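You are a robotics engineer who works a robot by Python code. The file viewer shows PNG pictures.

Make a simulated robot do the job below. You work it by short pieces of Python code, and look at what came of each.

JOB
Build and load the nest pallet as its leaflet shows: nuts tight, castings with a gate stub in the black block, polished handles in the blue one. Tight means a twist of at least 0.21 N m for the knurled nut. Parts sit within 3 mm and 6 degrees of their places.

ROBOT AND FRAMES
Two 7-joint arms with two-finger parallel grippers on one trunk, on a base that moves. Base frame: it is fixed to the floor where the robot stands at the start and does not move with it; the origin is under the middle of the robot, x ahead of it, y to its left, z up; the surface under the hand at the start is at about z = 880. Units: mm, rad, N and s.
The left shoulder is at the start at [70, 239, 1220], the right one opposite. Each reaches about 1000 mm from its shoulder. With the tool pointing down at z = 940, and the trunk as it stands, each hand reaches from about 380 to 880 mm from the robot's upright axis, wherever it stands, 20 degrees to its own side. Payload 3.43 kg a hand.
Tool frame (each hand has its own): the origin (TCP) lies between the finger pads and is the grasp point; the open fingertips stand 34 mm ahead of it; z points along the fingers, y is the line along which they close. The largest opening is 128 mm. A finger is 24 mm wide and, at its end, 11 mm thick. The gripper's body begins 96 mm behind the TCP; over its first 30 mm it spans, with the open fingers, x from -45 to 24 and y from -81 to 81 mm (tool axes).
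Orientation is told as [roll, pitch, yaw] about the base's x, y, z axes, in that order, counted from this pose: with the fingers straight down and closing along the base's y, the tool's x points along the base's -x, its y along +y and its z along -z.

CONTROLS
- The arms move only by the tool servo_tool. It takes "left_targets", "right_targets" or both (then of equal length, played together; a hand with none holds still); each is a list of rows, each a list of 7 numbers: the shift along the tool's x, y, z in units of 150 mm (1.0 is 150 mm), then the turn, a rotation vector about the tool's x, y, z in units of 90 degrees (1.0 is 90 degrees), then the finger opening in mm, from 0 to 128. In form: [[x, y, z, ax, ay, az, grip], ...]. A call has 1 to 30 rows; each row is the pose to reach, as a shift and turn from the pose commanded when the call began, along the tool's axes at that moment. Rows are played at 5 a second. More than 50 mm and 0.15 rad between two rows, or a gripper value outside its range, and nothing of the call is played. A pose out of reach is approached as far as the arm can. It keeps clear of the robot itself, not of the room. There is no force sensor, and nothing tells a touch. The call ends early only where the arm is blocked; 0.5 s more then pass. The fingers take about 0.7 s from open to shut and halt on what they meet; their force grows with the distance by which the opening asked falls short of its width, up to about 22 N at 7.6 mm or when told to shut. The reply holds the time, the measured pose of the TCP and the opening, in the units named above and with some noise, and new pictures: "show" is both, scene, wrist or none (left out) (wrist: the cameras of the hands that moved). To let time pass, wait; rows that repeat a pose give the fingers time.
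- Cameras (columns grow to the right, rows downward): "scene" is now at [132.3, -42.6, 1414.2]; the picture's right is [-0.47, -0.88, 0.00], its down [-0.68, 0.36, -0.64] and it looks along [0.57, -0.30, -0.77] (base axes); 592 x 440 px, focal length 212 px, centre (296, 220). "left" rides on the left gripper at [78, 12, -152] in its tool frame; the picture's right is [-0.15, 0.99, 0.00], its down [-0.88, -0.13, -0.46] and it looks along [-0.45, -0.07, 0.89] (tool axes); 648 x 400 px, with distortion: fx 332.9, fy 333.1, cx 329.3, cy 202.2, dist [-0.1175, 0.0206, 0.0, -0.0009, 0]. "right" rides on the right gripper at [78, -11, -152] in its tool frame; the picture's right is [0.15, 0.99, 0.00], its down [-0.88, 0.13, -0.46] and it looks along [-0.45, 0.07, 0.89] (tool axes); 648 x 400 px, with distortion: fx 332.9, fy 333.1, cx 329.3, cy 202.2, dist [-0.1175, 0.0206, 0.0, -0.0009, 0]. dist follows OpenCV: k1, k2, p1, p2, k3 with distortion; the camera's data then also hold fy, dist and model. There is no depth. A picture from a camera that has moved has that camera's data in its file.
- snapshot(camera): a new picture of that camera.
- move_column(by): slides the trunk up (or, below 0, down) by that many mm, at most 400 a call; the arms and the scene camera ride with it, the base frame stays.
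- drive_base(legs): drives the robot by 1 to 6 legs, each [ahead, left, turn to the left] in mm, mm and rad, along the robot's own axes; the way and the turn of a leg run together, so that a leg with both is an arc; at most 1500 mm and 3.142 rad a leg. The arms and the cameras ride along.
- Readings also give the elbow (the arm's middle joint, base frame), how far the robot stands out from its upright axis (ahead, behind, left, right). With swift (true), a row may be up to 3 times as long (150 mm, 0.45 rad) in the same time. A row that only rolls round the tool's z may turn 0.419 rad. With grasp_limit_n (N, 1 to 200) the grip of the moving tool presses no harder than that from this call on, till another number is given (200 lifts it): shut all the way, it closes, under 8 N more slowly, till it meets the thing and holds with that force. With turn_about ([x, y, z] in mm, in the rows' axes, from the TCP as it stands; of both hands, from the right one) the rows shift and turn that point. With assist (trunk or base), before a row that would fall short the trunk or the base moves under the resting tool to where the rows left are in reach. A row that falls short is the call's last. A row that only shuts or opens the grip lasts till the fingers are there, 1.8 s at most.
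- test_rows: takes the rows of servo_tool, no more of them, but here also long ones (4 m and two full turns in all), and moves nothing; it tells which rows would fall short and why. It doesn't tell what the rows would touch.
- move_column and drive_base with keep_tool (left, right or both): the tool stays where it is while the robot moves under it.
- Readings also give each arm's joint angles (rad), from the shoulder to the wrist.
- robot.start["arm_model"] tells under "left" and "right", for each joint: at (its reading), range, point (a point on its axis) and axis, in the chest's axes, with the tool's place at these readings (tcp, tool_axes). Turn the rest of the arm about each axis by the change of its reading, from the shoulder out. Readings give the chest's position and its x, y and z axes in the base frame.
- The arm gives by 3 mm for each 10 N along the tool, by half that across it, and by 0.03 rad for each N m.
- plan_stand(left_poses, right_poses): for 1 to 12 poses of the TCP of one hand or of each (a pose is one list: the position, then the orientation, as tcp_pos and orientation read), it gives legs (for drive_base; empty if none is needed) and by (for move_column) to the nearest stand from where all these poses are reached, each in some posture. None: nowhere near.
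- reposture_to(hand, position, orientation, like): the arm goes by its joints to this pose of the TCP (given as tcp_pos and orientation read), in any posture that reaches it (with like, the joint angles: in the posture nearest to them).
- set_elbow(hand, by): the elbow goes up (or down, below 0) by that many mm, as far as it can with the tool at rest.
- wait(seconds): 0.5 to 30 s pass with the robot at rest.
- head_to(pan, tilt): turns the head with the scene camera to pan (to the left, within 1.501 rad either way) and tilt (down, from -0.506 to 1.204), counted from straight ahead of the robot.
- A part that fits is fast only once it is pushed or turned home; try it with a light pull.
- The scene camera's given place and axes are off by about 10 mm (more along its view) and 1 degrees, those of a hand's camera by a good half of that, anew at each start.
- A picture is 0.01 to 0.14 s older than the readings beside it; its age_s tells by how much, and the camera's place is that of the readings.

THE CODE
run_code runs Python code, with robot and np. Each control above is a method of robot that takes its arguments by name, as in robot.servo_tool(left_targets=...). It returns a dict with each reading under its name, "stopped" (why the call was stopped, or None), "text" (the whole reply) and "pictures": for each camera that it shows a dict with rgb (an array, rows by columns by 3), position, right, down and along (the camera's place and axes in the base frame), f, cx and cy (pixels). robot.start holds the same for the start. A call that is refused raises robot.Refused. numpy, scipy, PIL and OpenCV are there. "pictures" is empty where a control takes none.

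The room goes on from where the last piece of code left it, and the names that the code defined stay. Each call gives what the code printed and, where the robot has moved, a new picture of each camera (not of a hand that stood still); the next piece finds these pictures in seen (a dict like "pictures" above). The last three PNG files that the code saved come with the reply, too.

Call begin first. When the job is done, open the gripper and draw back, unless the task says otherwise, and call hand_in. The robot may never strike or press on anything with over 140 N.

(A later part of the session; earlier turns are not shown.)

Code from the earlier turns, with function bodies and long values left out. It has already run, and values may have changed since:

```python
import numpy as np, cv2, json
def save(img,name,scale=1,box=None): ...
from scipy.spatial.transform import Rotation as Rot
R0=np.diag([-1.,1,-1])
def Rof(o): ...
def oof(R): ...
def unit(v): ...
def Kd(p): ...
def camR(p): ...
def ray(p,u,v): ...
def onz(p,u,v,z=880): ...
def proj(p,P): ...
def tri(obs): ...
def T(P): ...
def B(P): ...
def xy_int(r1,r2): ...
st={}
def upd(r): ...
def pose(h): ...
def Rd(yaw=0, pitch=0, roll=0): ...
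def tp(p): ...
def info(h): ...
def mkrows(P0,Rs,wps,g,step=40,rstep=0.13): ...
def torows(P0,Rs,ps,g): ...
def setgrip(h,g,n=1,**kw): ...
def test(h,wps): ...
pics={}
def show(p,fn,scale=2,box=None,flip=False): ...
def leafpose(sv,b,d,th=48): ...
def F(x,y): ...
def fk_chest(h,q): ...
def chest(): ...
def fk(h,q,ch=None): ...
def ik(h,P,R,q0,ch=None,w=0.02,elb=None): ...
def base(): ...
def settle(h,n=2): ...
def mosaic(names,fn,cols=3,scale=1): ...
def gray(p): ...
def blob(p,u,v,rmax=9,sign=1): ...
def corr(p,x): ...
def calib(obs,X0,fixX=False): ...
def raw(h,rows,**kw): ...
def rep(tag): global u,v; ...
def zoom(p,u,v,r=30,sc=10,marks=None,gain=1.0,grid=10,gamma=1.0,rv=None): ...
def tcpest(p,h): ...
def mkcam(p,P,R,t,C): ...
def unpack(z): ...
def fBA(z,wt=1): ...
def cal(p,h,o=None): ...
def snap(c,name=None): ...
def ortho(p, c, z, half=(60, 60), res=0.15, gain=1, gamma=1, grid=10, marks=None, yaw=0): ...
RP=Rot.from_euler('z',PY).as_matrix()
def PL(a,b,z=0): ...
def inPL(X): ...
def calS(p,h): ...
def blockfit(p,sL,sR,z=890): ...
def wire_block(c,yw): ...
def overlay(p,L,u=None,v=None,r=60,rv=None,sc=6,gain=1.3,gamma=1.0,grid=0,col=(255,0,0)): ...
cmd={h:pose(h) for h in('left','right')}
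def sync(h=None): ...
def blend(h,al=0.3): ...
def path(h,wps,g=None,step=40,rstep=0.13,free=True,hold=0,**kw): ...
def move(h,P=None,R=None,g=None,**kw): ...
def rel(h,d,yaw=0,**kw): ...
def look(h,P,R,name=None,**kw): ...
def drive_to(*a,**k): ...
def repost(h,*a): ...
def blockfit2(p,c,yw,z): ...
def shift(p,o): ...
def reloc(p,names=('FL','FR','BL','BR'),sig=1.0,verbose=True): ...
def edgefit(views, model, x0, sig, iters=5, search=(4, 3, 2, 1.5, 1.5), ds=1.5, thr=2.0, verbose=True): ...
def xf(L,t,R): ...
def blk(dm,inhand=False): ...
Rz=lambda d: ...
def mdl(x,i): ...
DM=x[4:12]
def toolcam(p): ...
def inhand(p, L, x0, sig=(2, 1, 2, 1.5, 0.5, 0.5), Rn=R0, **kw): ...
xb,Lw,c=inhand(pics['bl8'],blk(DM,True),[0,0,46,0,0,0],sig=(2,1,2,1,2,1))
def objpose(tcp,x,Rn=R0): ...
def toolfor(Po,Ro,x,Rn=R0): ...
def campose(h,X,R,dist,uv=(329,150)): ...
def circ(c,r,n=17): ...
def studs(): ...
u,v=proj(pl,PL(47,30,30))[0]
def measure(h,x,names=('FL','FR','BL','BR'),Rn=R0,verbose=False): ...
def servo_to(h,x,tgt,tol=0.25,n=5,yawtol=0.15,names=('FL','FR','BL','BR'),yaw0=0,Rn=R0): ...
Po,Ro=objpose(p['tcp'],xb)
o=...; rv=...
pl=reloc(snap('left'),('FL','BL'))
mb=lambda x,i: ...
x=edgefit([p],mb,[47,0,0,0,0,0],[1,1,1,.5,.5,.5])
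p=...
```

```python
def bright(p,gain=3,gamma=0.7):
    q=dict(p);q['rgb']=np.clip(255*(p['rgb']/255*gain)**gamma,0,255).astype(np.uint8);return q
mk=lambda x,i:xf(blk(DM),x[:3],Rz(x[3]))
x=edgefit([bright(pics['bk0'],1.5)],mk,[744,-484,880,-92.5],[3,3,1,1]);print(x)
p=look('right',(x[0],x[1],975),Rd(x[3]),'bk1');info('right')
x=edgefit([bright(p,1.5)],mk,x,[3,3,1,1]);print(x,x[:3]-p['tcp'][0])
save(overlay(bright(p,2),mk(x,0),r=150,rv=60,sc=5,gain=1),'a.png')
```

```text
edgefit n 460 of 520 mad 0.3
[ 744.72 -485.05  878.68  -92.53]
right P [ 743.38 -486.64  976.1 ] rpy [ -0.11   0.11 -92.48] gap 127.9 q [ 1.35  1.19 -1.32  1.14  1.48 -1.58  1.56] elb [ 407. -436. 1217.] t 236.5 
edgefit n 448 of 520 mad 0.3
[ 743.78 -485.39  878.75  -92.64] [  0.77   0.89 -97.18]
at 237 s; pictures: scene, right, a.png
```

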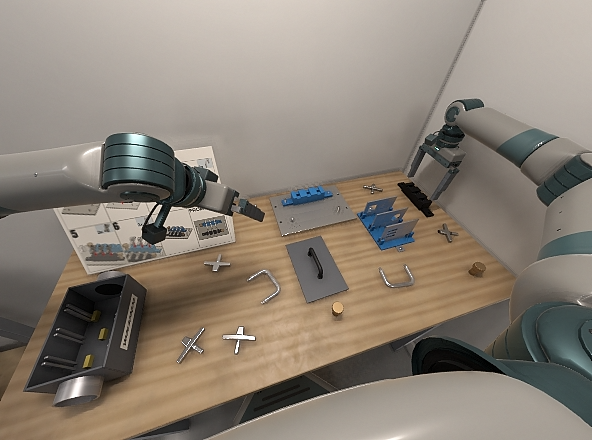

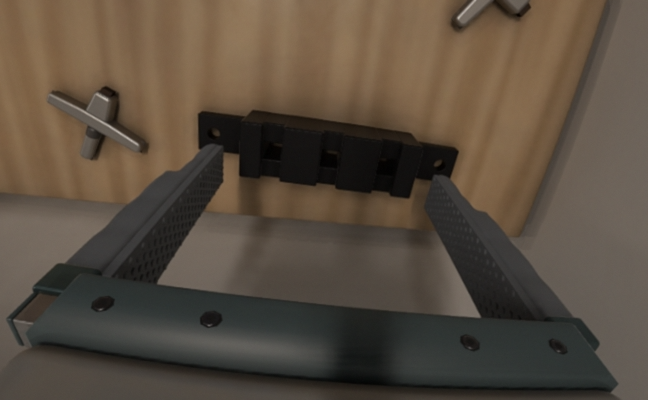

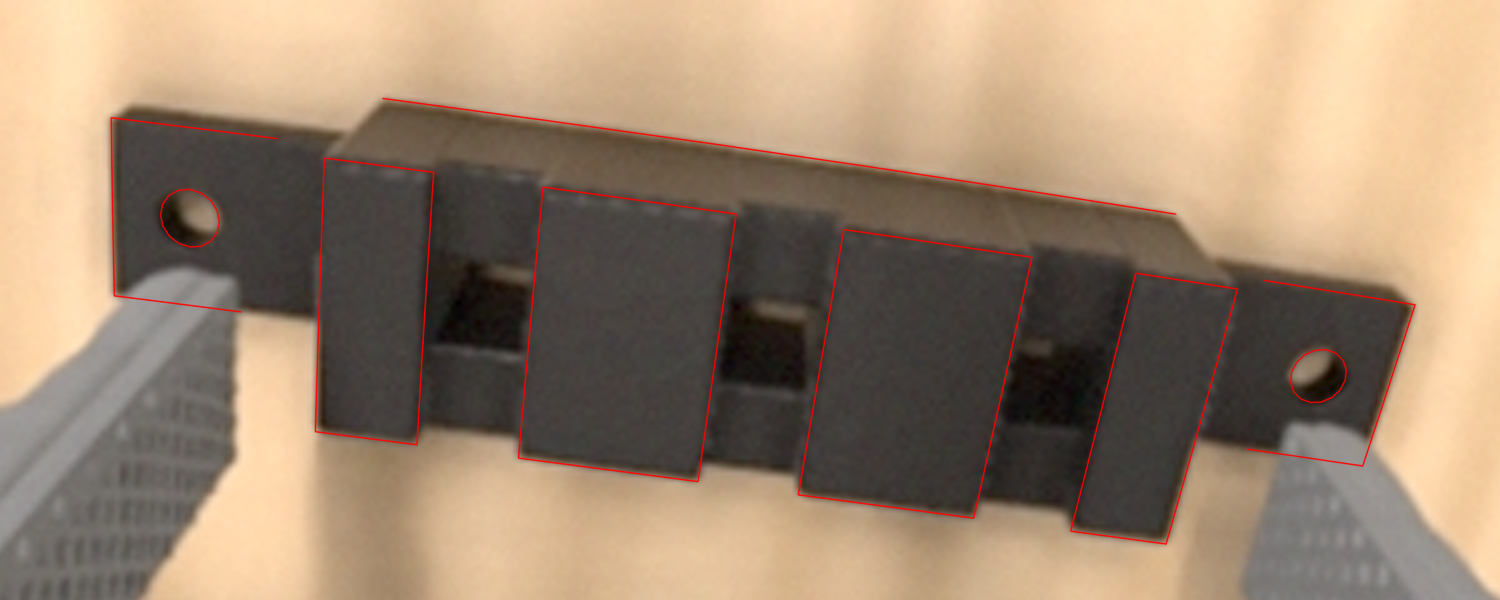

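```python
d=x[:3]-p['tcp'][0];rel('right',(d[0],d[1],957-p['tcp'][0][2]),yaw=x[3]+92.48,step=10,hold=2)
p=snap('right');x=edgefit([bright(p,1.5)],lambda x,i:xf(blk(DM,True),x[:3],Rz(x[3])),x,[3,3,1,1]);d=x[:3]-p['tcp'][0];print(x,d)
if np.hypot(d[0],d[1])>0.7:
    rel('right',(d[0],d[1],0),hold=2);p=snap('right');x=edgefit([bright(p,1.5)],lambda x,i:xf(blk(DM,True),x[:3],Rz(x[3])),x,[3,3,1,1]);d=x[:3]-p['tcp'][0];print(x,d)
rel('right',(0,0,928.5-p['tcp'][0][2]),step=7,hold=2,free=False);info('right')
print(setgrip('right',100,3))
rel('right',(0,0,20),step=10,hold=1,free=False);info('right')
p=snap('right','bk2')
xk,Lw,c=inhand(bright(p,1.5),blk(DM,True),[0,0,48,0,0,0],sig=(2,1,2,1,2,1));print(xk)
save(overlay(bright(c,2),Lw,r=180,rv=60,sc=4,gain=1),'a.png')
```

```text
edgefit n 414 of 450 mad 0.32
[ 744.3  -485.75  879.21  -92.66] [ -0.23  -0.35 -79.77]
right P [ 745.17 -485.75  927.  ] rpy [ -0.11   0.11 -92.48] gap 127.9 q [ 1.26  1.17 -1.32  1.11  1.48 -1.49  1.56] elb [ 407. -433. 1196.] t 239.2 
123.9
right P [ 744.51 -485.49  945.4 ] rpy [ -0.11   0.23 -92.48] gap 123.9 q [ 1.29  1.17 -1.31  1.12  1.47 -1.53  1.56] elb [ 406. -432. 1201.] t 241.5 
edgefit n 402 of 450 mad 0.19
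[-1.87  0.04 47.26 -0.06 -1.37 -0.23]
at 242 s; pictures: scene, right, a.png
```

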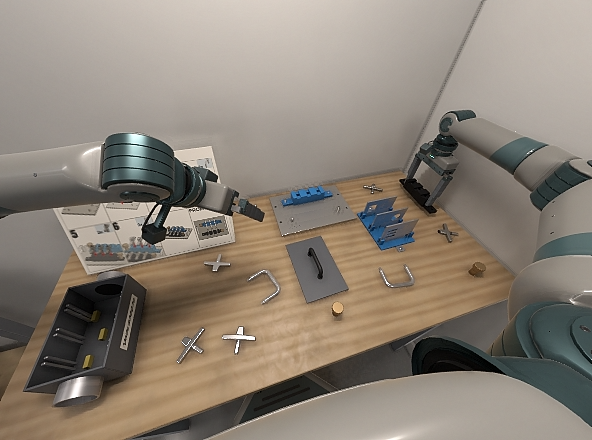

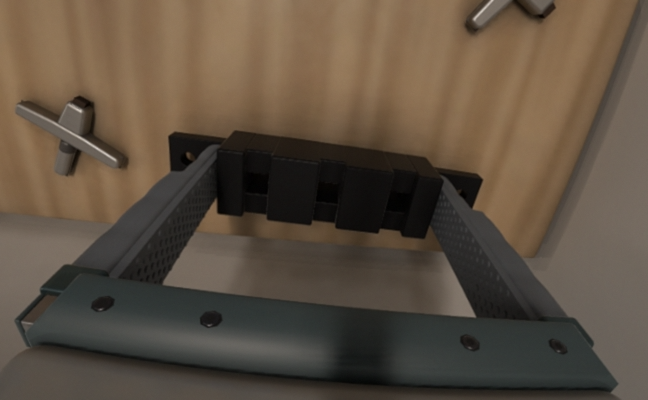

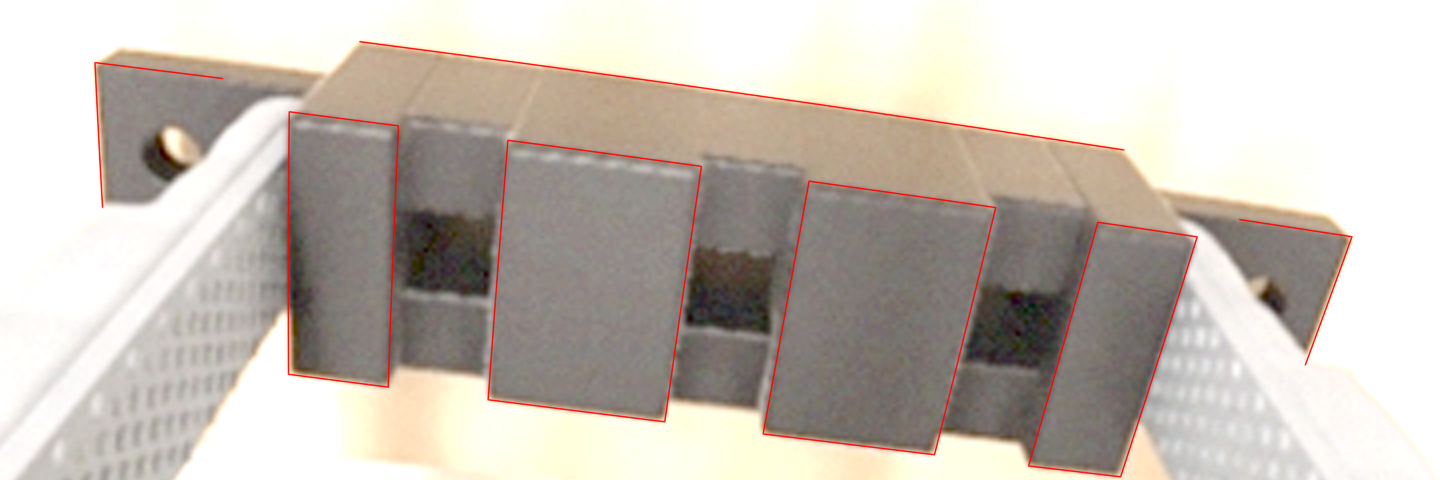

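```python
sync('right')
path('right',[((744,-470,1065),Rd(-92)),((750,-300,1065),Rd(-92)),((750,-150,1065),Rd(0))]);info('right')
p=look('right',PL(-47,0,90),Rd(0.36),'bk3');info('right')
_blk=blk
def blk(dm,inhand=False):
    L=_blk(dm,inhand);L[-1]=[(a,b,1.2) for a,b,z in L[-1]];return L
for k in('bk2','bk3'):
    xk,Lw,c=inhand(bright(pics[k],1.5),blk(DM,True),[0,0,48,0,0,0],sig=(2,1,2,.2,.1,1));print(xk)
print(inhand(pics['bl8'],blk(DM,True),[0,0,47,0,0,0],sig=(2,1,2,.2,.1,1))[0])
save(overlay(bright(c,1.5),Lw,r=180,rv=60,sc=4,gain=1),'a.png')
Rl=Rd(-50,-45);Pl=campose('left',PL(-47,-20,20),Rl,360,(329,140));print(Pl,ik('left',Pl,Rl,st['left_joint angles']))
```

```text
right P [ 751.41 -147.66 1062.2 ] rpy [-0.23 -0.11 -0.34] gap 123.9 q [ 1.47  0.91 -1.27  1.76  1.54 -1.79  0.85] elb [ 503. -369. 1229.] t 246.4 
right P [756.03 -67.83 982.6 ] rpy [-0.46 -0.11  0.29] gap 123.9 q [ 1.36  0.78 -1.36  1.78  1.43 -1.67  0.98] elb [ 539. -329. 1194.] t 248.4 
edgefit n 416 of 450 mad 0.2
[-1.39  0.02 47.33 -0.01 -0.14 -0.19]
edgefit n 395 of 450 mad 0.33
[-1.26  0.11 47.38 -0.1  -0.13 -0.29]
edgefit n 442 of 450 mad 0.2
[-0.32  0.08 46.79  0.04  0.07  0.04]
[ 652.41   35.98 1045.19] (array([ 1.4 ,  0.21, -1.53,  2.15,  0.74, -1.28,  1.12]), np.float64(0.0), array([ 629.,  490., 1184.]))
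at 248 s; pictures: scene, right, a.png
```

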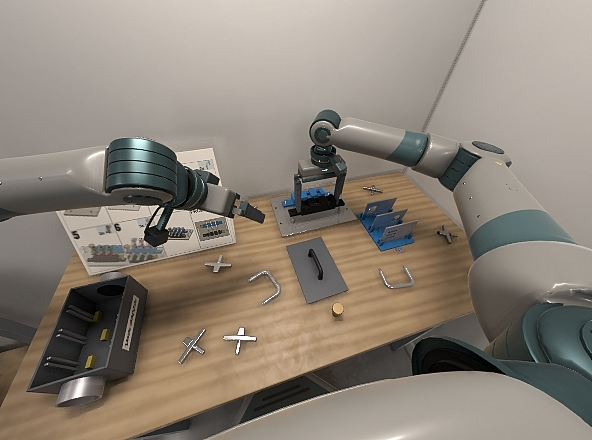

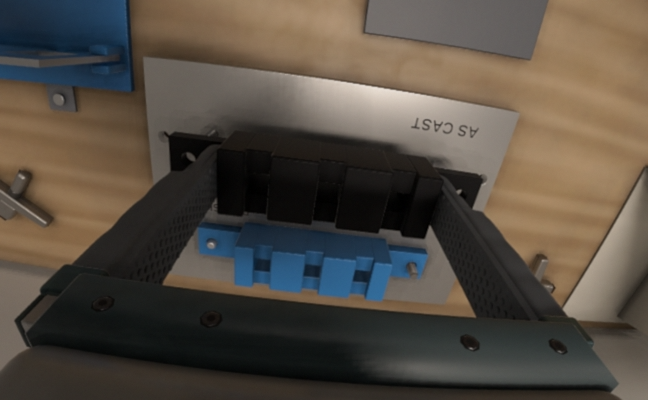

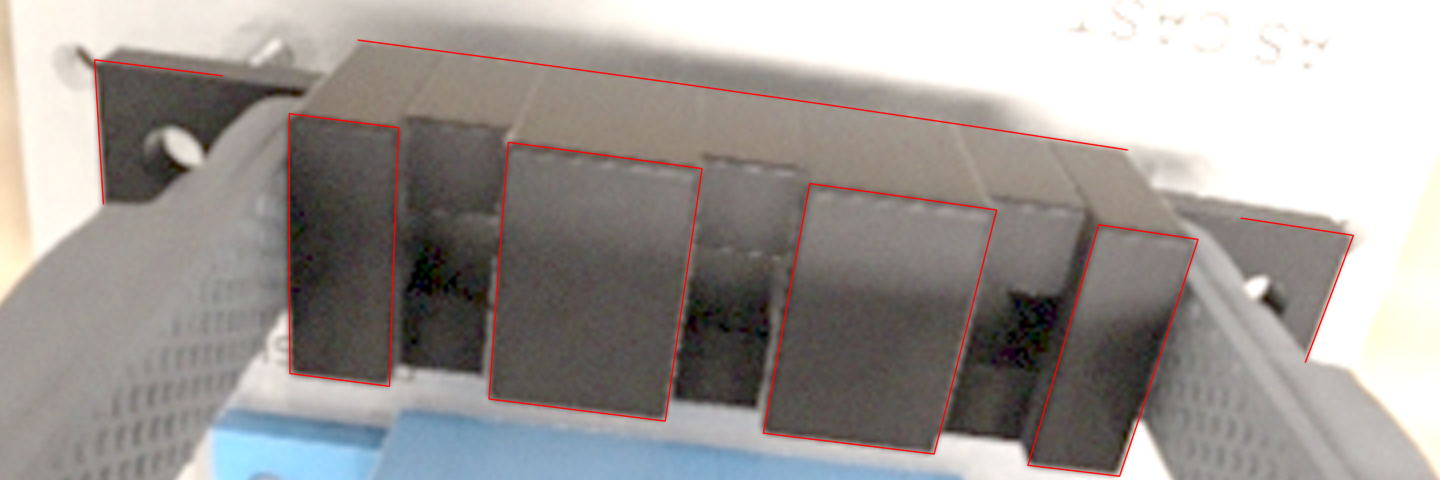

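```python
xk=np.array([-1.35,0.05,47.35,0,-0.1,-0.2])
P,R=toolfor(PL(-47,0,29),RP,xk);move('right',P,R,step=10,hold=2)
Rl=Rd(-25,-48);Pl=campose('left',PL(-47,0,20),Rl,380,(329,140));print(Pl)
Pl=Pl+[0,60,0]
pl=look('left',Pl,Rl,'obs2');info('left');pl=reloc(pl,('FL','BL'))
p=servo_to('right',xk,(-47,0,25.5),names=('FL','FR'),n=4,tol=.35,yawtol=.25)
o,rv,p=measure('right',xk,('FL','FR'),verbose=True)
pl=reloc(snap('left'),('FL','BL'));Po,Ro=objpose(p['tcp'],xk)
u,v=proj(pl,PL(-47,0,30))[0]
save(overlay(pl,xf(blk(DM),Po,Ro)+studs(),u,v,r=110,rv=70,sc=7,gain=1.6,gamma=.8),'a.png')
```

```text
[ 587.59   11.96 1045.3 ]
left P [ 584.23   70.56 1045.9 ] rpy [ -0.17 -47.84 -25.04] gap 128.1 q [ 1.47  0.02 -1.66  2.39  0.62 -1.83  1.8 ] elb [ 639.  408. 1206.] t 250.9 
reloc ['FL', 'BL'] [ 0.16  0.62 -0.52] res [-0.06  0.13  0.09 -0.17]
 at [-46.07   0.07  27.3 ] [-0.34  0.07  0.24]
 at [-46.16   0.49  26.02] [-0.17  0.07 -0.45]
 at [-47.5   -0.13  25.81] [-0.23  0.07  0.18]
 at [-47.71  -0.18  25.77] [-0.23  0.07  0.18]
reloc ['FL', 'FR'] [0.87 0.05 0.49] res [-0.03  0.2   0.02 -0.17]
reloc ['FL', 'BL'] [ 0.05  0.54 -0.28] res [-0.15  0.15  0.19 -0.18]
at 254 s; pictures: scene, right, left, a.png
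```

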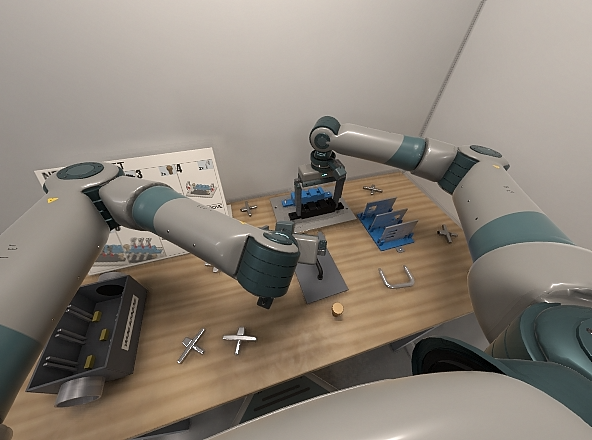

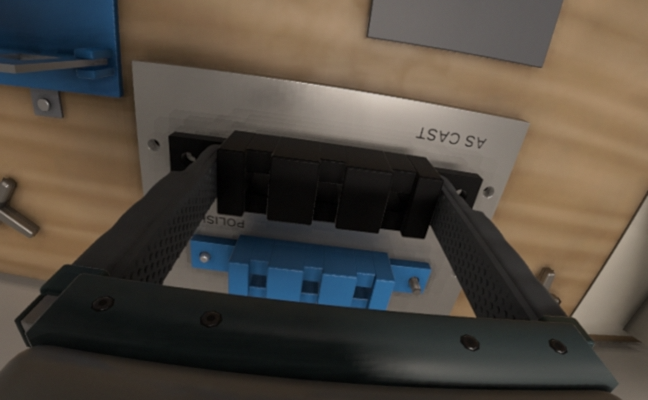

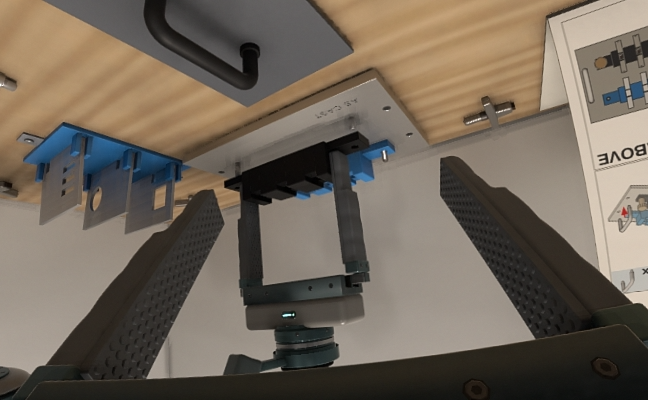

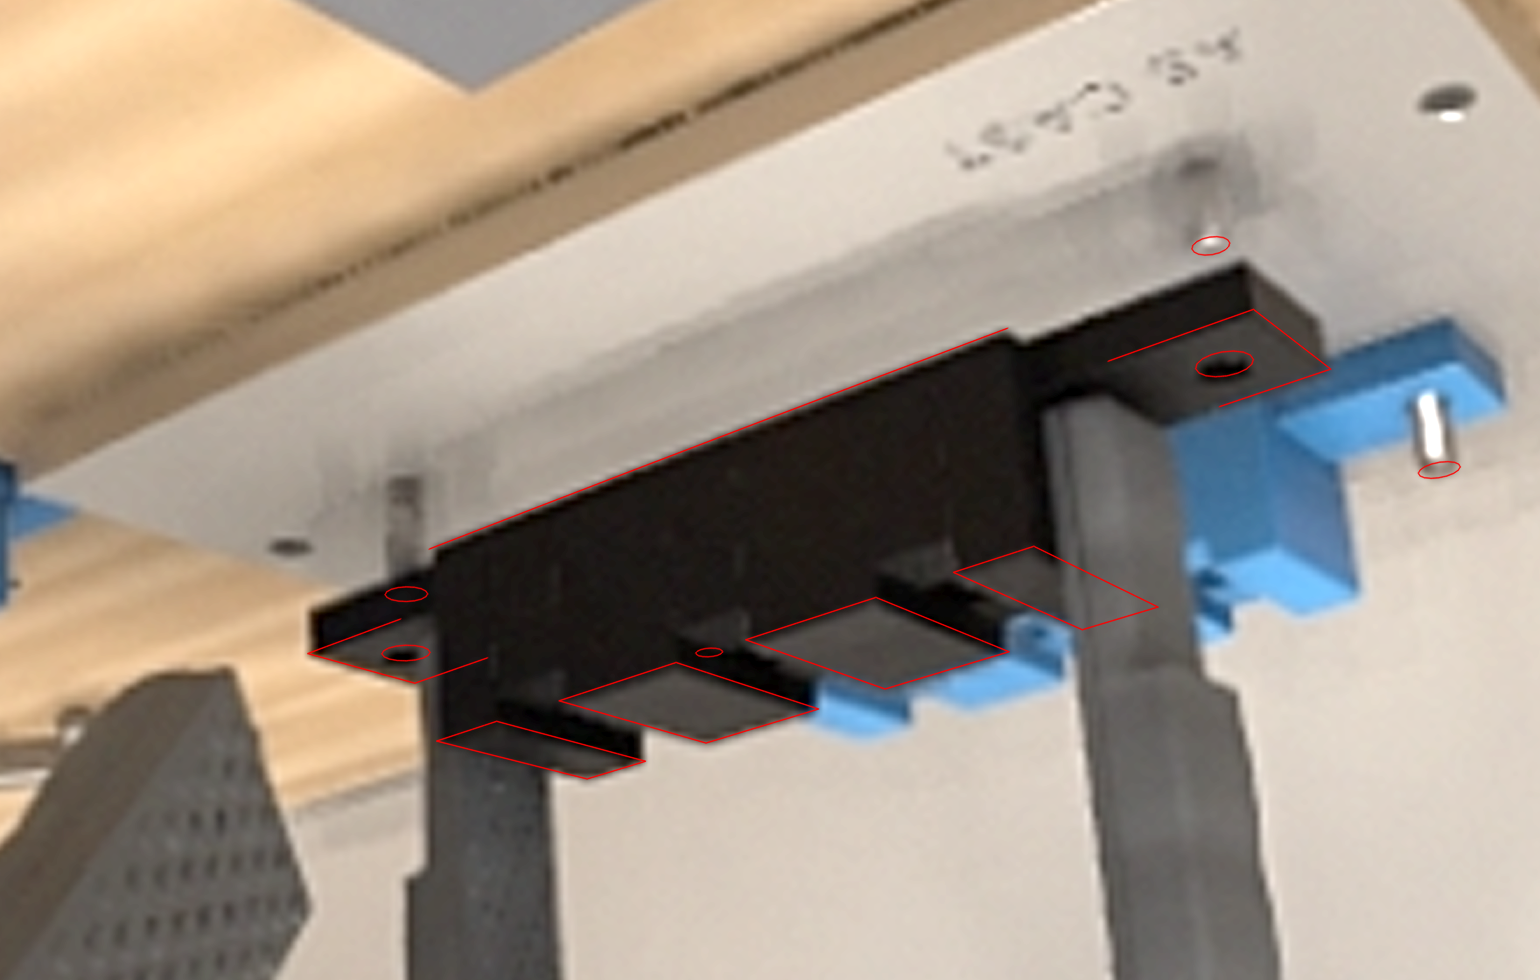

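```python
def descend(h,x,tgt,zend,dz=2.5,names=('FL','FR','BL','BR'),lim=3.0,gain=0.5,Rn=R0,n=25):
    o,rv,p=measure(h,x,names,Rn);e0=(cmd[h][0]-p['tcp'][0])[2]
    for i in range(n):
        e=np.array(tgt)-o[:2];e=np.clip(e*gain,-.6,.6)
        rel(h,RP@[e[0],e[1],-dz],hold=1,free=False);o,rv,p=measure(h,x,names,Rn);lag=cmd[h][0]-p['tcp'][0];print(o,rv,'lag',lag)
        if lag[2]-e0<-lim or o[2]<zend: break
    return p
p=descend('right',xk,(-47,0),-1,names=('FL','FR'))
print(inhand(bright(p,1.5),blk(DM,True),xk,sig=(2,1,2,1,.3,1))[0])
pl=reloc(snap('left'),('FL','BL'));Po,Ro=objpose(p['tcp'],xk)
save(overlay(pl,xf(blk(DM),Po,Ro)+studs(),u,v,r=110,rv=70,sc=7,gain=1.6,gamma=.8),'a.png')
```

```text
[-47.2   -0.42  24.43] [-0.23  0.07  0.18] lag [-0.17 -0.07 -0.72]
[-46.4    0.43  21.67] [-0.17  0.13 -0.05] lag [-0.91 -0.67 -0.46]
[-47.24  -0.05  18.66] [-0.23  0.01  0.18] lag [-0.28 -0.44  0.06]
[-47.71  -0.49  16.28] [-0.23  0.01  0.18] lag [ 0.31  0.03 -0.06]
[-47.02   0.31  13.  ] [-0.23  0.01  0.18] lag [-0.02 -0.52  0.71]
[-46.59   0.26  10.89] [-0.23  0.01  0.18] lag [-0.44 -0.64  0.32]
[-46.49  -0.42   7.76] [-0.11  0.01  0.18] lag [-0.75  0.01  0.95]
[-46.61   0.46   5.2 ] [-0.23  0.01  0.18] lag [-0.88 -0.76  1.01]
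[-47.38  -0.31   3.65] [-0.06  0.01  0.12] lag [-0.31 -0.07  0.06]
[-47.07  -0.27   0.86] [-0.17  0.07  0.12] lag [-0.48 -0.05  0.35]
[-46.96   0.12   0.35] [0.06 0.01 0.18] lag [-0.51 -0.12 -1.64]
[-46.87  -0.06   0.33] [0.06 0.01 0.18] lag [-0.61  0.   -4.11]
edgefit n 405 of 450 mad 0.19
[-1.61 -0.06 47.44  0.14 -0.84 -0.15]
reloc ['FL', 'BL'] [ 0.39  1.04 -0.12] res [-0.11  0.16  0.17 -0.2 ]
at 261 s; pictures: scene, right, a.png
```

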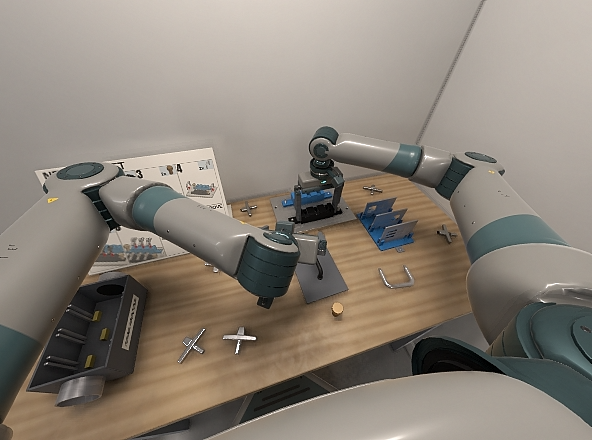

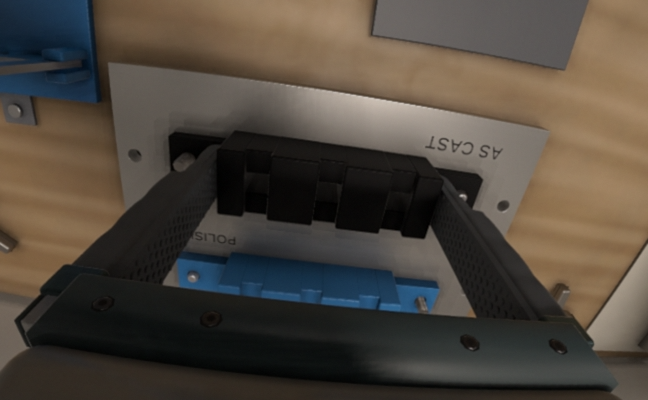

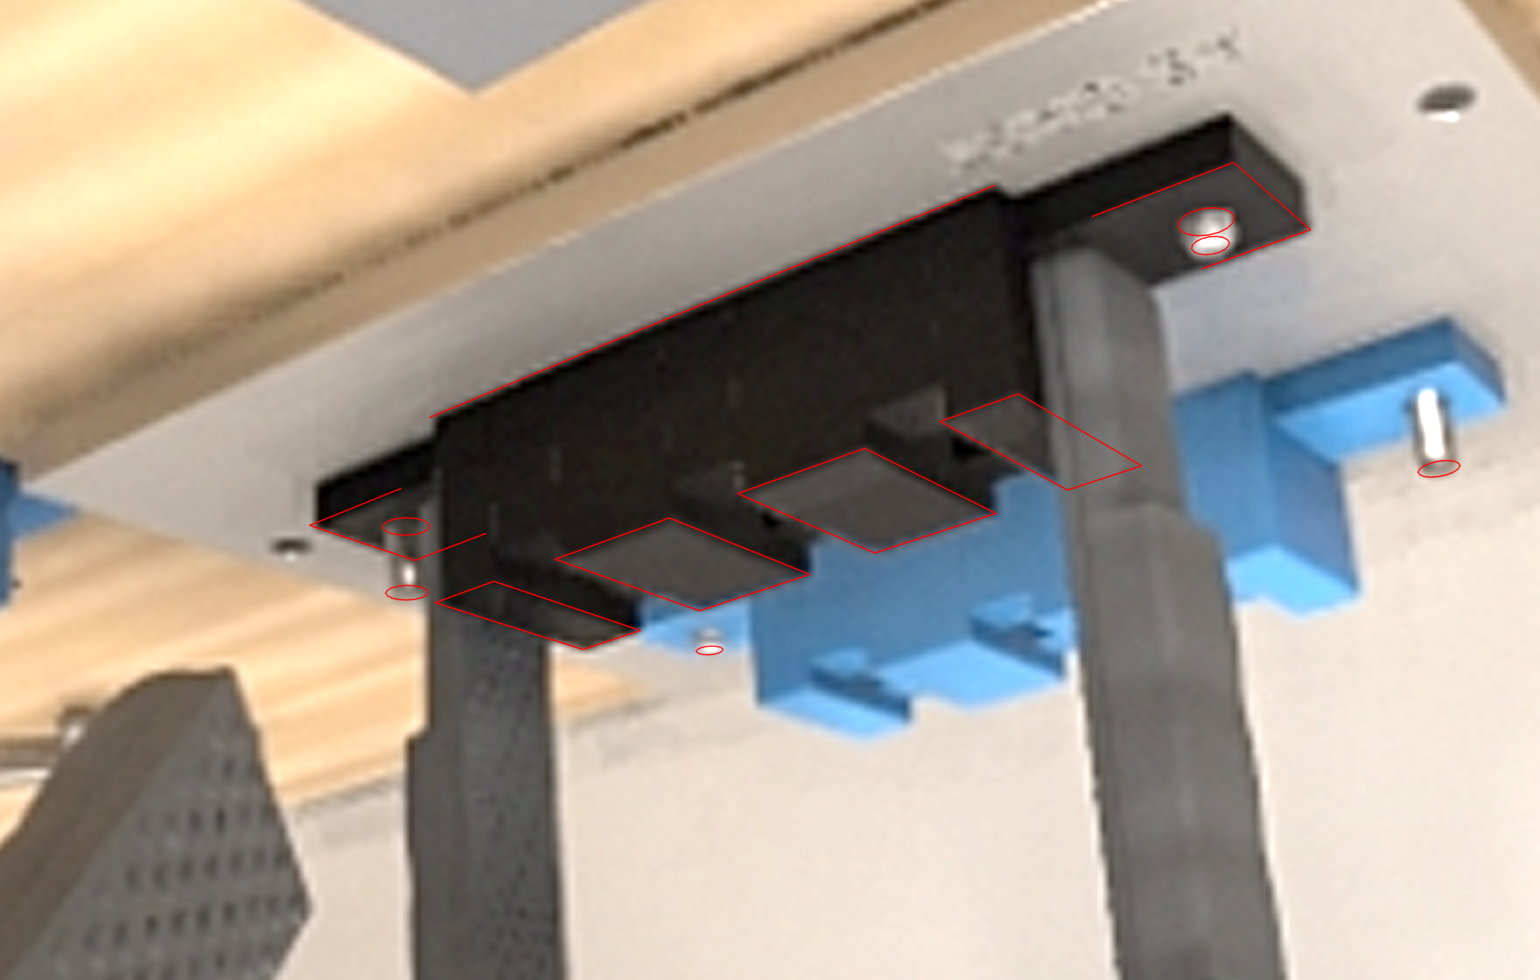

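```python
rel('right',(0,0,3.5),hold=1,free=False);setgrip('right',128,3)
rel('right',(0,0,45),step=10,free=False);sync('right')
move('left',(560,150,1080),Rd(-35,-60));info('left')
move('right',(770,-90,1010),Rd(0),g=40,hold=3)
def body_wire(P,R,zs=(-96,-126,-156)):
    return xf([[(-45,-81,z),(24,-81,z),(24,81,z),(-45,81,z),(-45,-81,z)] for z in zs],P,R)
ims=[]
for yw in(35,-55):
    move('right',None,Rd(yw),hold=2);info('right')
    pl=snap('left','body%d'%yw);ims.append(overlay(pl,body_wire(*pose('right')),r=90,rv=90,sc=4))
mosaic(ims,'a.png',2)
```

```text
STOPPED/SHORT None [ 15.79 -48.65 -20.5 ] 0.1645526556671144 ['left hand out of reach, approached as far as the arm can: row 2 (row 2: joint 4 at its end (1 is at the shoulder); short by 26.0 mm and 0.07 rad)']
left P [ 575.79  101.35 1059.5 ] rpy [ -0.63 -52.83 -28.36] gap 128.1 q [ 1.48  0.1  -1.7   2.52  0.51 -1.83  1.79] elb [ 637.  441. 1214.] t 264.6 
right P [ 771.11  -92.12 1009.4 ] rpy [ 0.11 -0.17 35.12] gap 39.8 q [ 1.4   0.8  -1.33  1.72  1.46 -1.7   0.3 ] elb [ 536. -333. 1209.] t 267.2 
right P [ 772.33  -91.92 1009.  ] rpy [ -0.    -0.29 -55.  ] gap 39.8 q [ 1.37  0.79 -1.28  1.72  1.44 -1.73  1.87] elb [ 534. -330. 1198.] t 270.6
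at 271 s; pictures: scene, right, left, a.png
```

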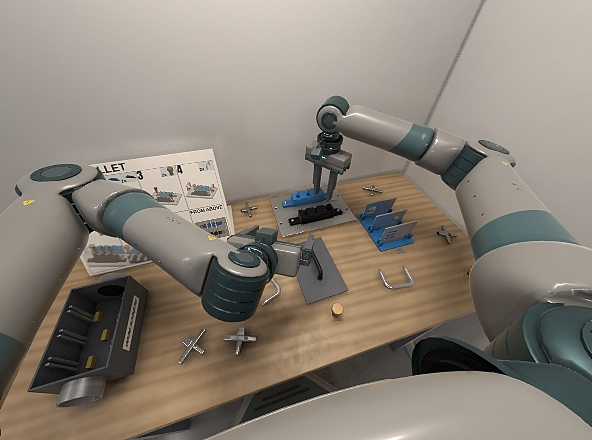

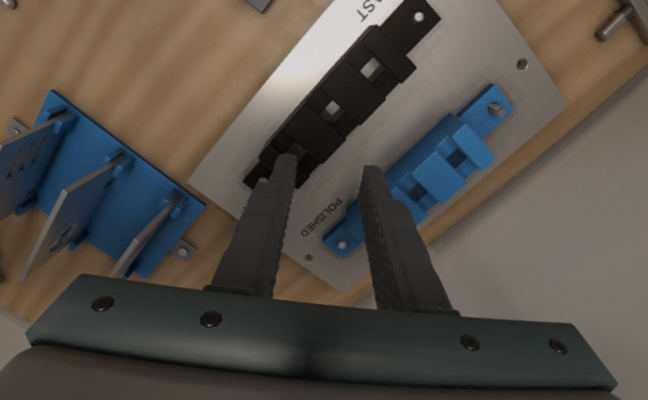

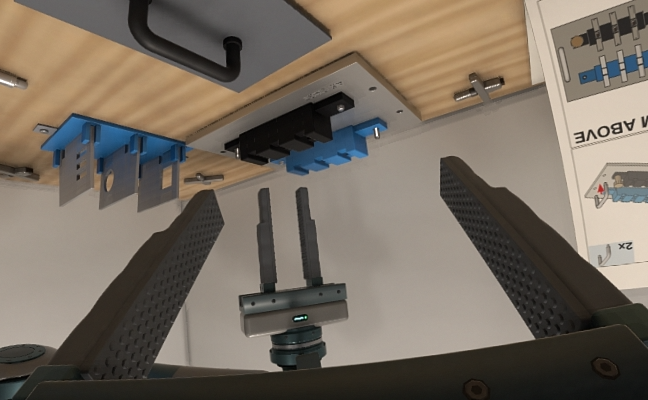

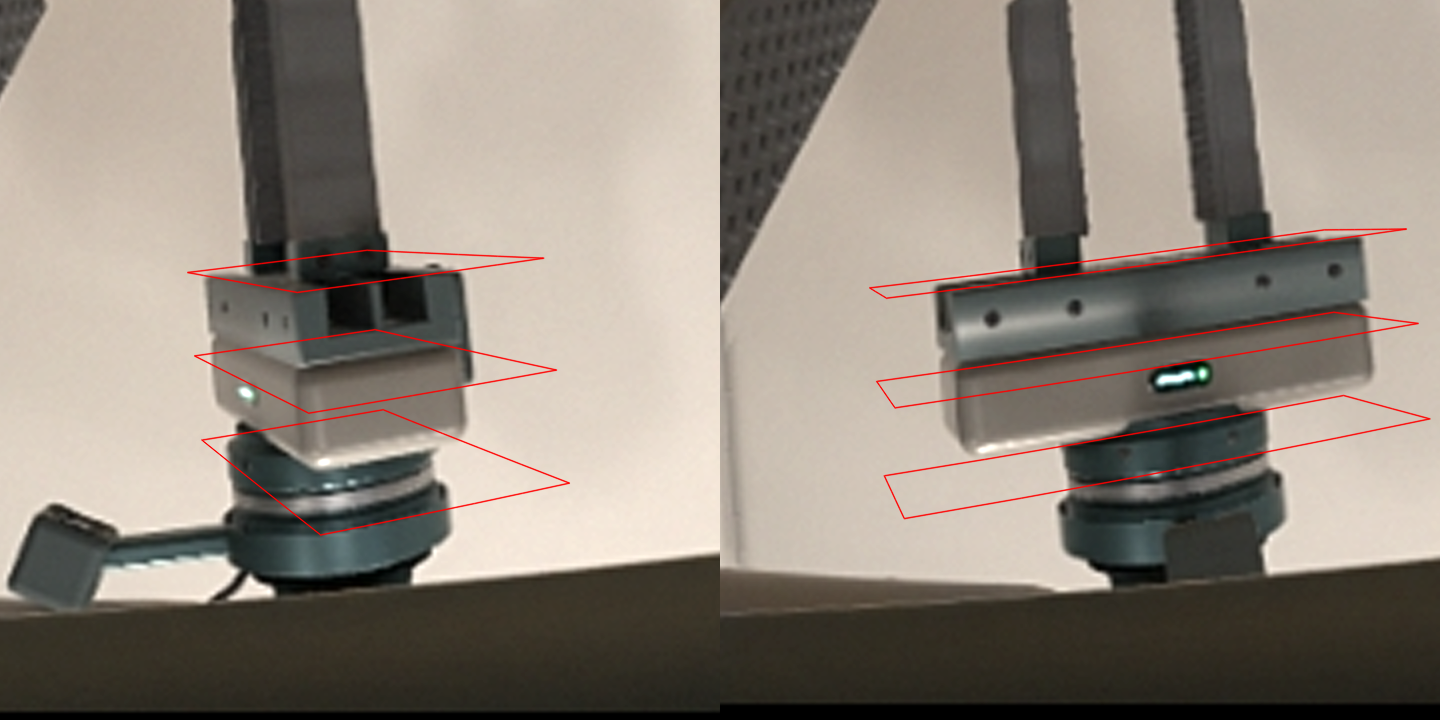

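```python
ims=[]
def body_wire(P,R,zs=(-100,-126)):
    return xf([[(-28,-68,z),(24,-68,z),(24,68,z),(-28,68,z),(-28,-68,z)] for z in zs],P,R)
for yw in(50,110):
    move('right',None,Rd(yw),hold=2,rstep=0.3);info('right')
    pl=snap('left','body%d'%yw);ims.append(overlay(pl,body_wire(*pose('right')),r=90,rv=90,sc=4))
mosaic(ims,'a.png',2)
move('right',None,Rd(0),hold=1,rstep=0.3);info('right')
```

```text
right P [ 771.76  -91.84 1009.  ] rpy [-0.11  0.   49.85] gap 39.8 q [ 1.4   0.8  -1.34  1.72  1.47 -1.69  0.04] elb [ 538. -336. 1210.] t 272.6 
right P [ 771.23  -89.89 1009.2 ] rpy [ -0.06   0.06 109.89] gap 39.8 q [ 1.44  0.8  -1.38  1.72  1.49 -1.67 -1.  ] elb [ 538. -337. 1215.] t 274.0 
right P [ 772.06  -90.29 1010.3 ] rpy [0.   0.   0.17] gap 39.8 q [ 1.38  0.79 -1.31  1.71  1.45 -1.71  0.9 ] elb [ 538. -331. 1205.] t 276.0
at 276 s; pictures: scene, right, a.png
```

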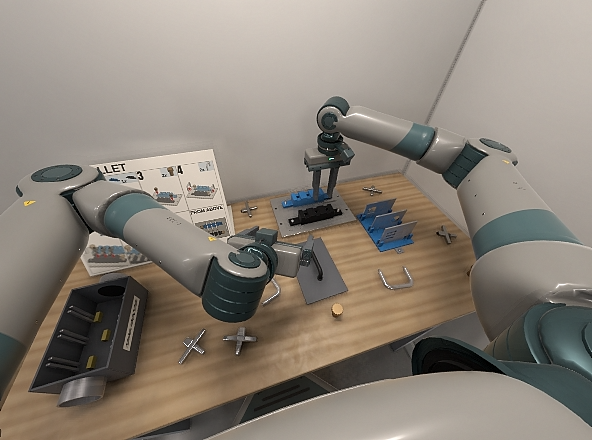

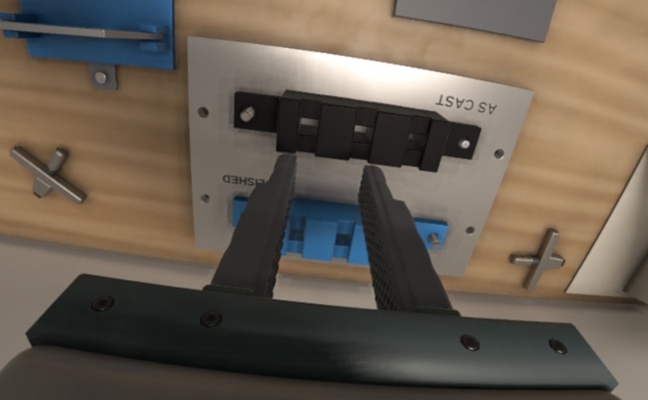

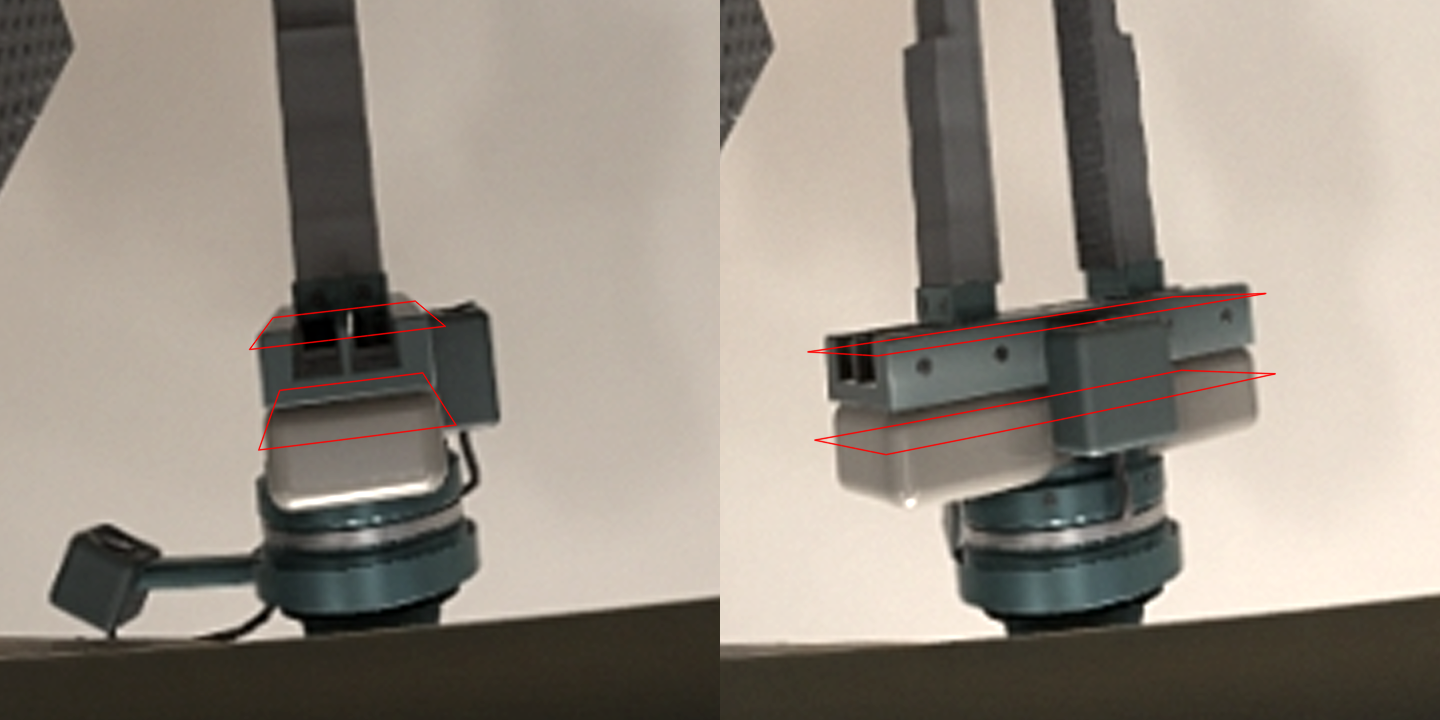

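```python
move('left',(620,250,1120),Rd(-20,-20));move('left',(620,400,1150),Rd(0));info('left')
move('right',(630,-60,1080),Rd(0),g=70);info('right')
drive_to(-60,230);info('right')
p=pics['bl3'];print(onz(p,473,41,925))
N1=onz(p,473,41,925)
look('right',(N1[0]+10,N1[1],1000),Rd(0),'n0');info('right')
look('right',(N1[0]-15,N1[1]+30,985),Rd(-40,-30),'n1');info('right')
look('right',(N1[0]+10,N1[1]-20,985),Rd(60,-25),'n2');info('right')
ims=[]
for k in('n0','n1','n2','bl3'):
    u,v=proj(pics[k],(N1[0],N1[1],905))[0];ims.append(zoom(pics[k],u,v,42,8,gain=1.4))
mosaic(ims,'a.png',2)
```

```text
left P [ 621.44  399.7  1151.1 ] rpy [ 0.11 -0.11 -0.11] gap 128.1 q [ 1.73  0.81 -1.38  2.16  1.83 -1.76  1.38] elb [ 519.  719. 1316.] t 279.7 
right P [ 631.08  -59.36 1077.3 ] rpy [-0.06 -0.06  0.17] gap 69.8 q [ 1.44  0.9  -1.24  2.19  1.63 -1.8   1.29] elb [ 508. -365. 1237.] t 281.2 
base (array([-55.62, 226.15]), 0.010999999999999954) None
right P [ 432.38  -19.49 1076.9 ] rpy [-0.06  0.06  0.46] gap 69.8 q [ 1.44  0.9  -1.24  2.19  1.63 -1.8   1.29] elb [ 309. -323. 1234.] t 283.6 
[423.69  -4.02 925.  ]
right P [ 432.44   -1.13 1002.2 ] rpy [0.06 0.06 0.06] gap 69.8 q [ 1.3   0.87 -1.3   2.2   1.46 -1.72  1.31] elb [ 309. -315. 1193.] t 285.0 
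right P [408.34  26.54 985.  ] rpy [  0.11 -29.91 -40.16] gap 69.8 q [ 1.47  0.61 -1.74  2.46  1.05 -1.93  2.54] elb [ 384. -226. 1225.] t 287.1 
STOPPED/SHORT None [-18.88  42.26  -1.  ] 1.4331613033308357 ['right hand out of reach, approached as far as the arm can: row 3 (row 3: joint 4 at its end (1 is at the shoulder); short by 3.0 mm and 0.07 rad)']
right P [414.81  18.23 984.  ] rpy [ -0.92 -29.28 -21.6 ] gap 69.8 q [ 1.56  0.71 -1.85  2.52  0.93 -1.74  2.22] elb [ 365. -265. 1252.] t 288.3
at 288 s; pictures: scene, right, left, a.png
```

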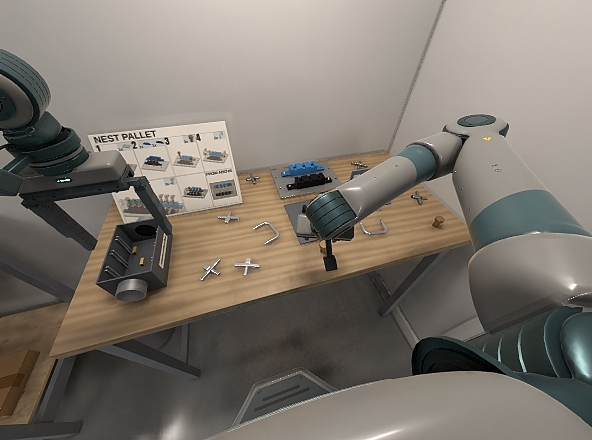

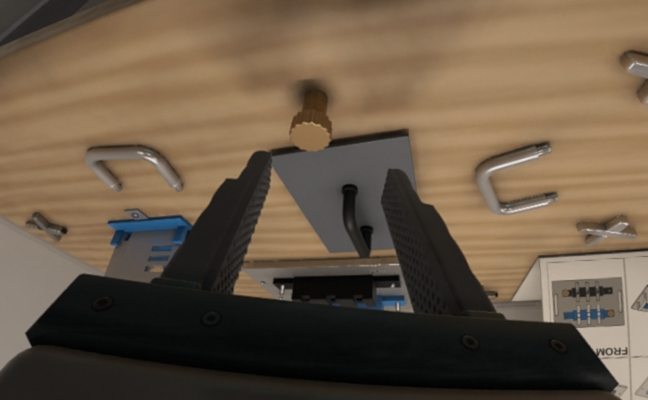

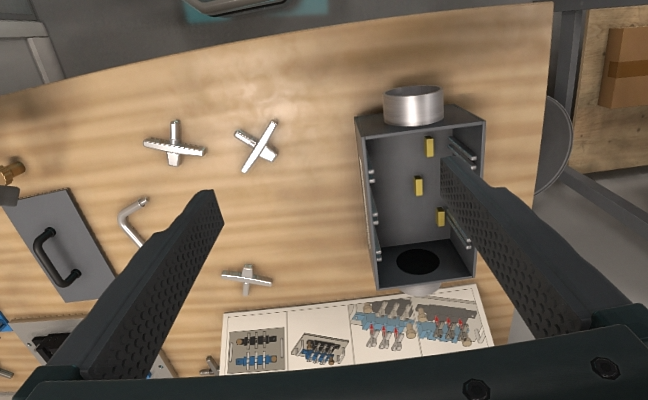

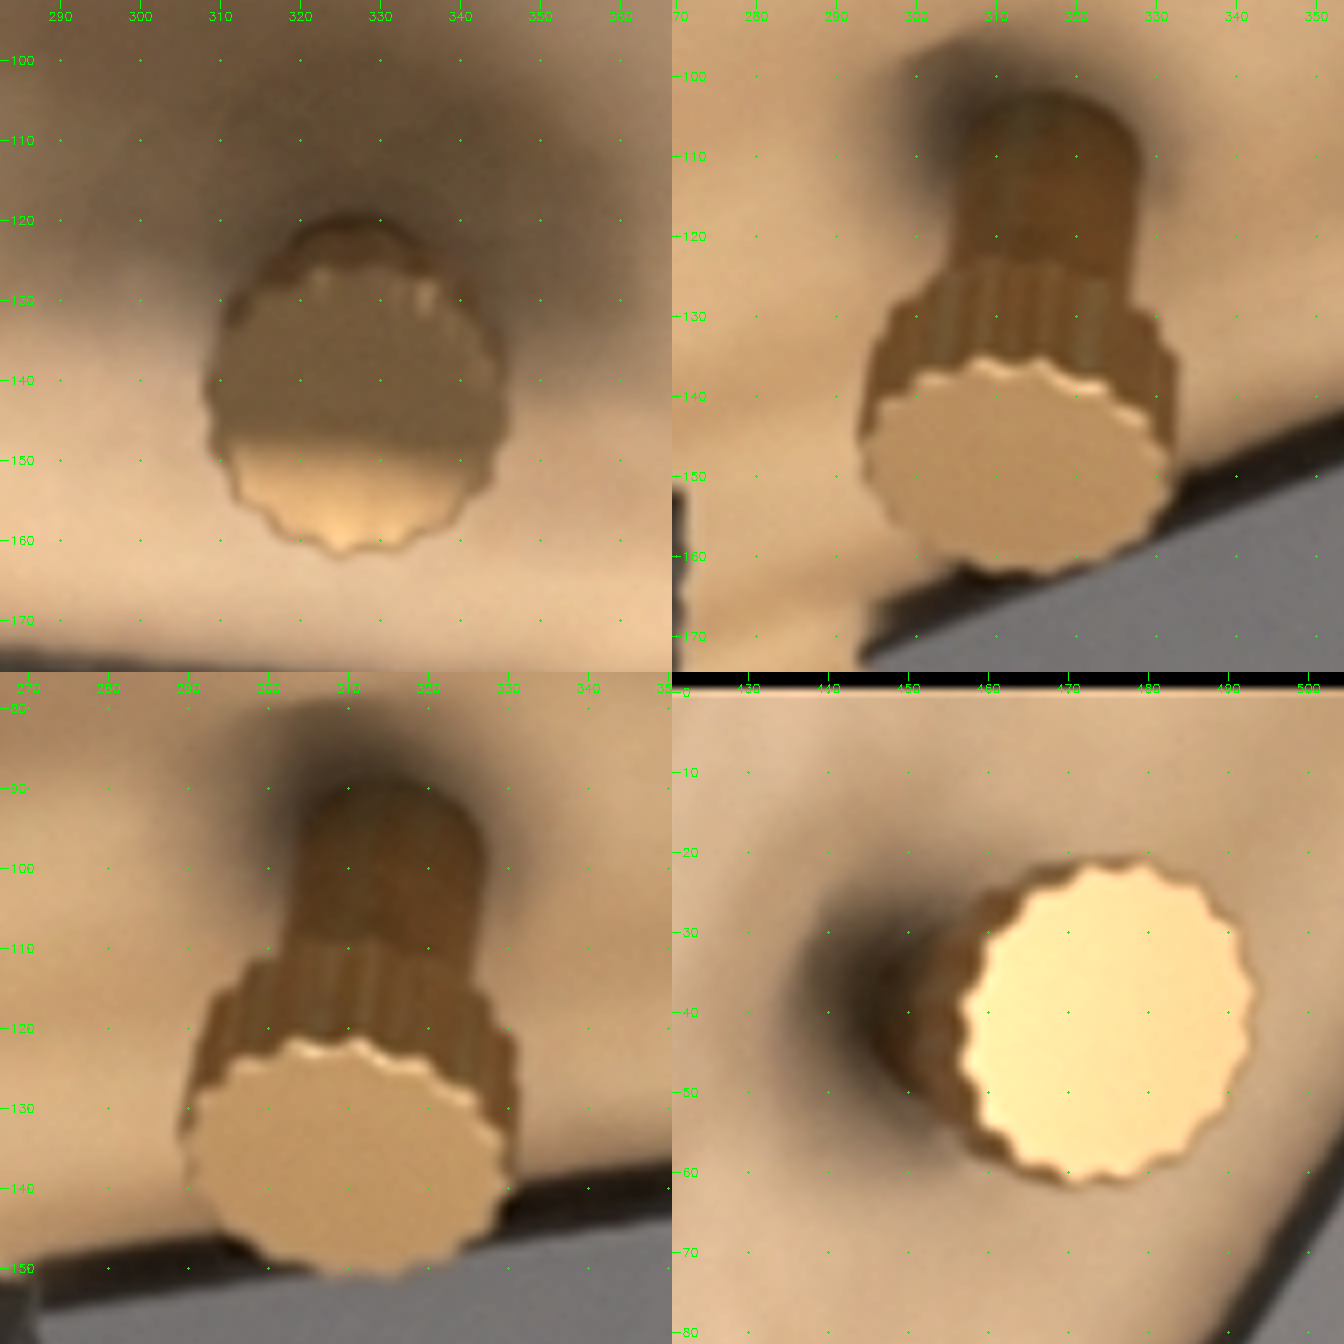

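```python
X,e=tri([(pics['n0'],327,144),(pics['n1'],312.8,148.8),(pics['n2'],310,136.3),(pics['bl3'],474.8,41.5)]);print(X,e)
def cyl(p,c,r,z0,z1,half=True):
    d=unit((np.array(p['position'])-c)[:2]);a0=np.arctan2(d[1],d[0]);t=np.array([-d[1],d[0],0])
    arc=lambda z,lo,hi:np.array([(c[0]+r*np.cos(a),c[1]+r*np.sin(a),z) for a in np.linspace(a0+lo,a0+hi,13)])
    return [arc(z0,-np.pi/2,np.pi/2)]+[[(c[0]+s_*r*t[0],c[1]+s_*r*t[1],z0),(c[0]+s_*r*t[0],c[1]+s_*r*t[1],z1)] for s_ in(1,-1)]
def nutm(p,c,rh=13.8,H=44,hh=14,rs=9):
    return [circ((c[0],c[1],c[2]+H),rh,25)]+cyl(p,c,rh,c[2]+H-hh,c[2]+H)+cyl(p,c,rs,c[2],c[2]+H-hh-7)
vs=[pics[k] for k in('n1','n2','n0','bl3')]
def mn(x,i):
    L=nutm(vs[i],x[:3],*x[3:7]);return L if i<2 else L[:1]
x=edgefit(vs,mn,[X[0],X[1],881,13.8,X[2]-881,14,9],[1,1,1,1,2,2,1]);print(x)
mosaic([overlay(vs[i],mn(x,i),r=40,sc=8) for i in range(4)],'a.png',2)
```

```text
[426.27  -2.72 920.12] [0.25, 0.96, 0.33, 0.55]
edgefit n 291 of 348 mad 0.43
[425.71  -3.   881.06  13.7   40.32  13.04   9.34]
at 288 s; pictures: a.png
```

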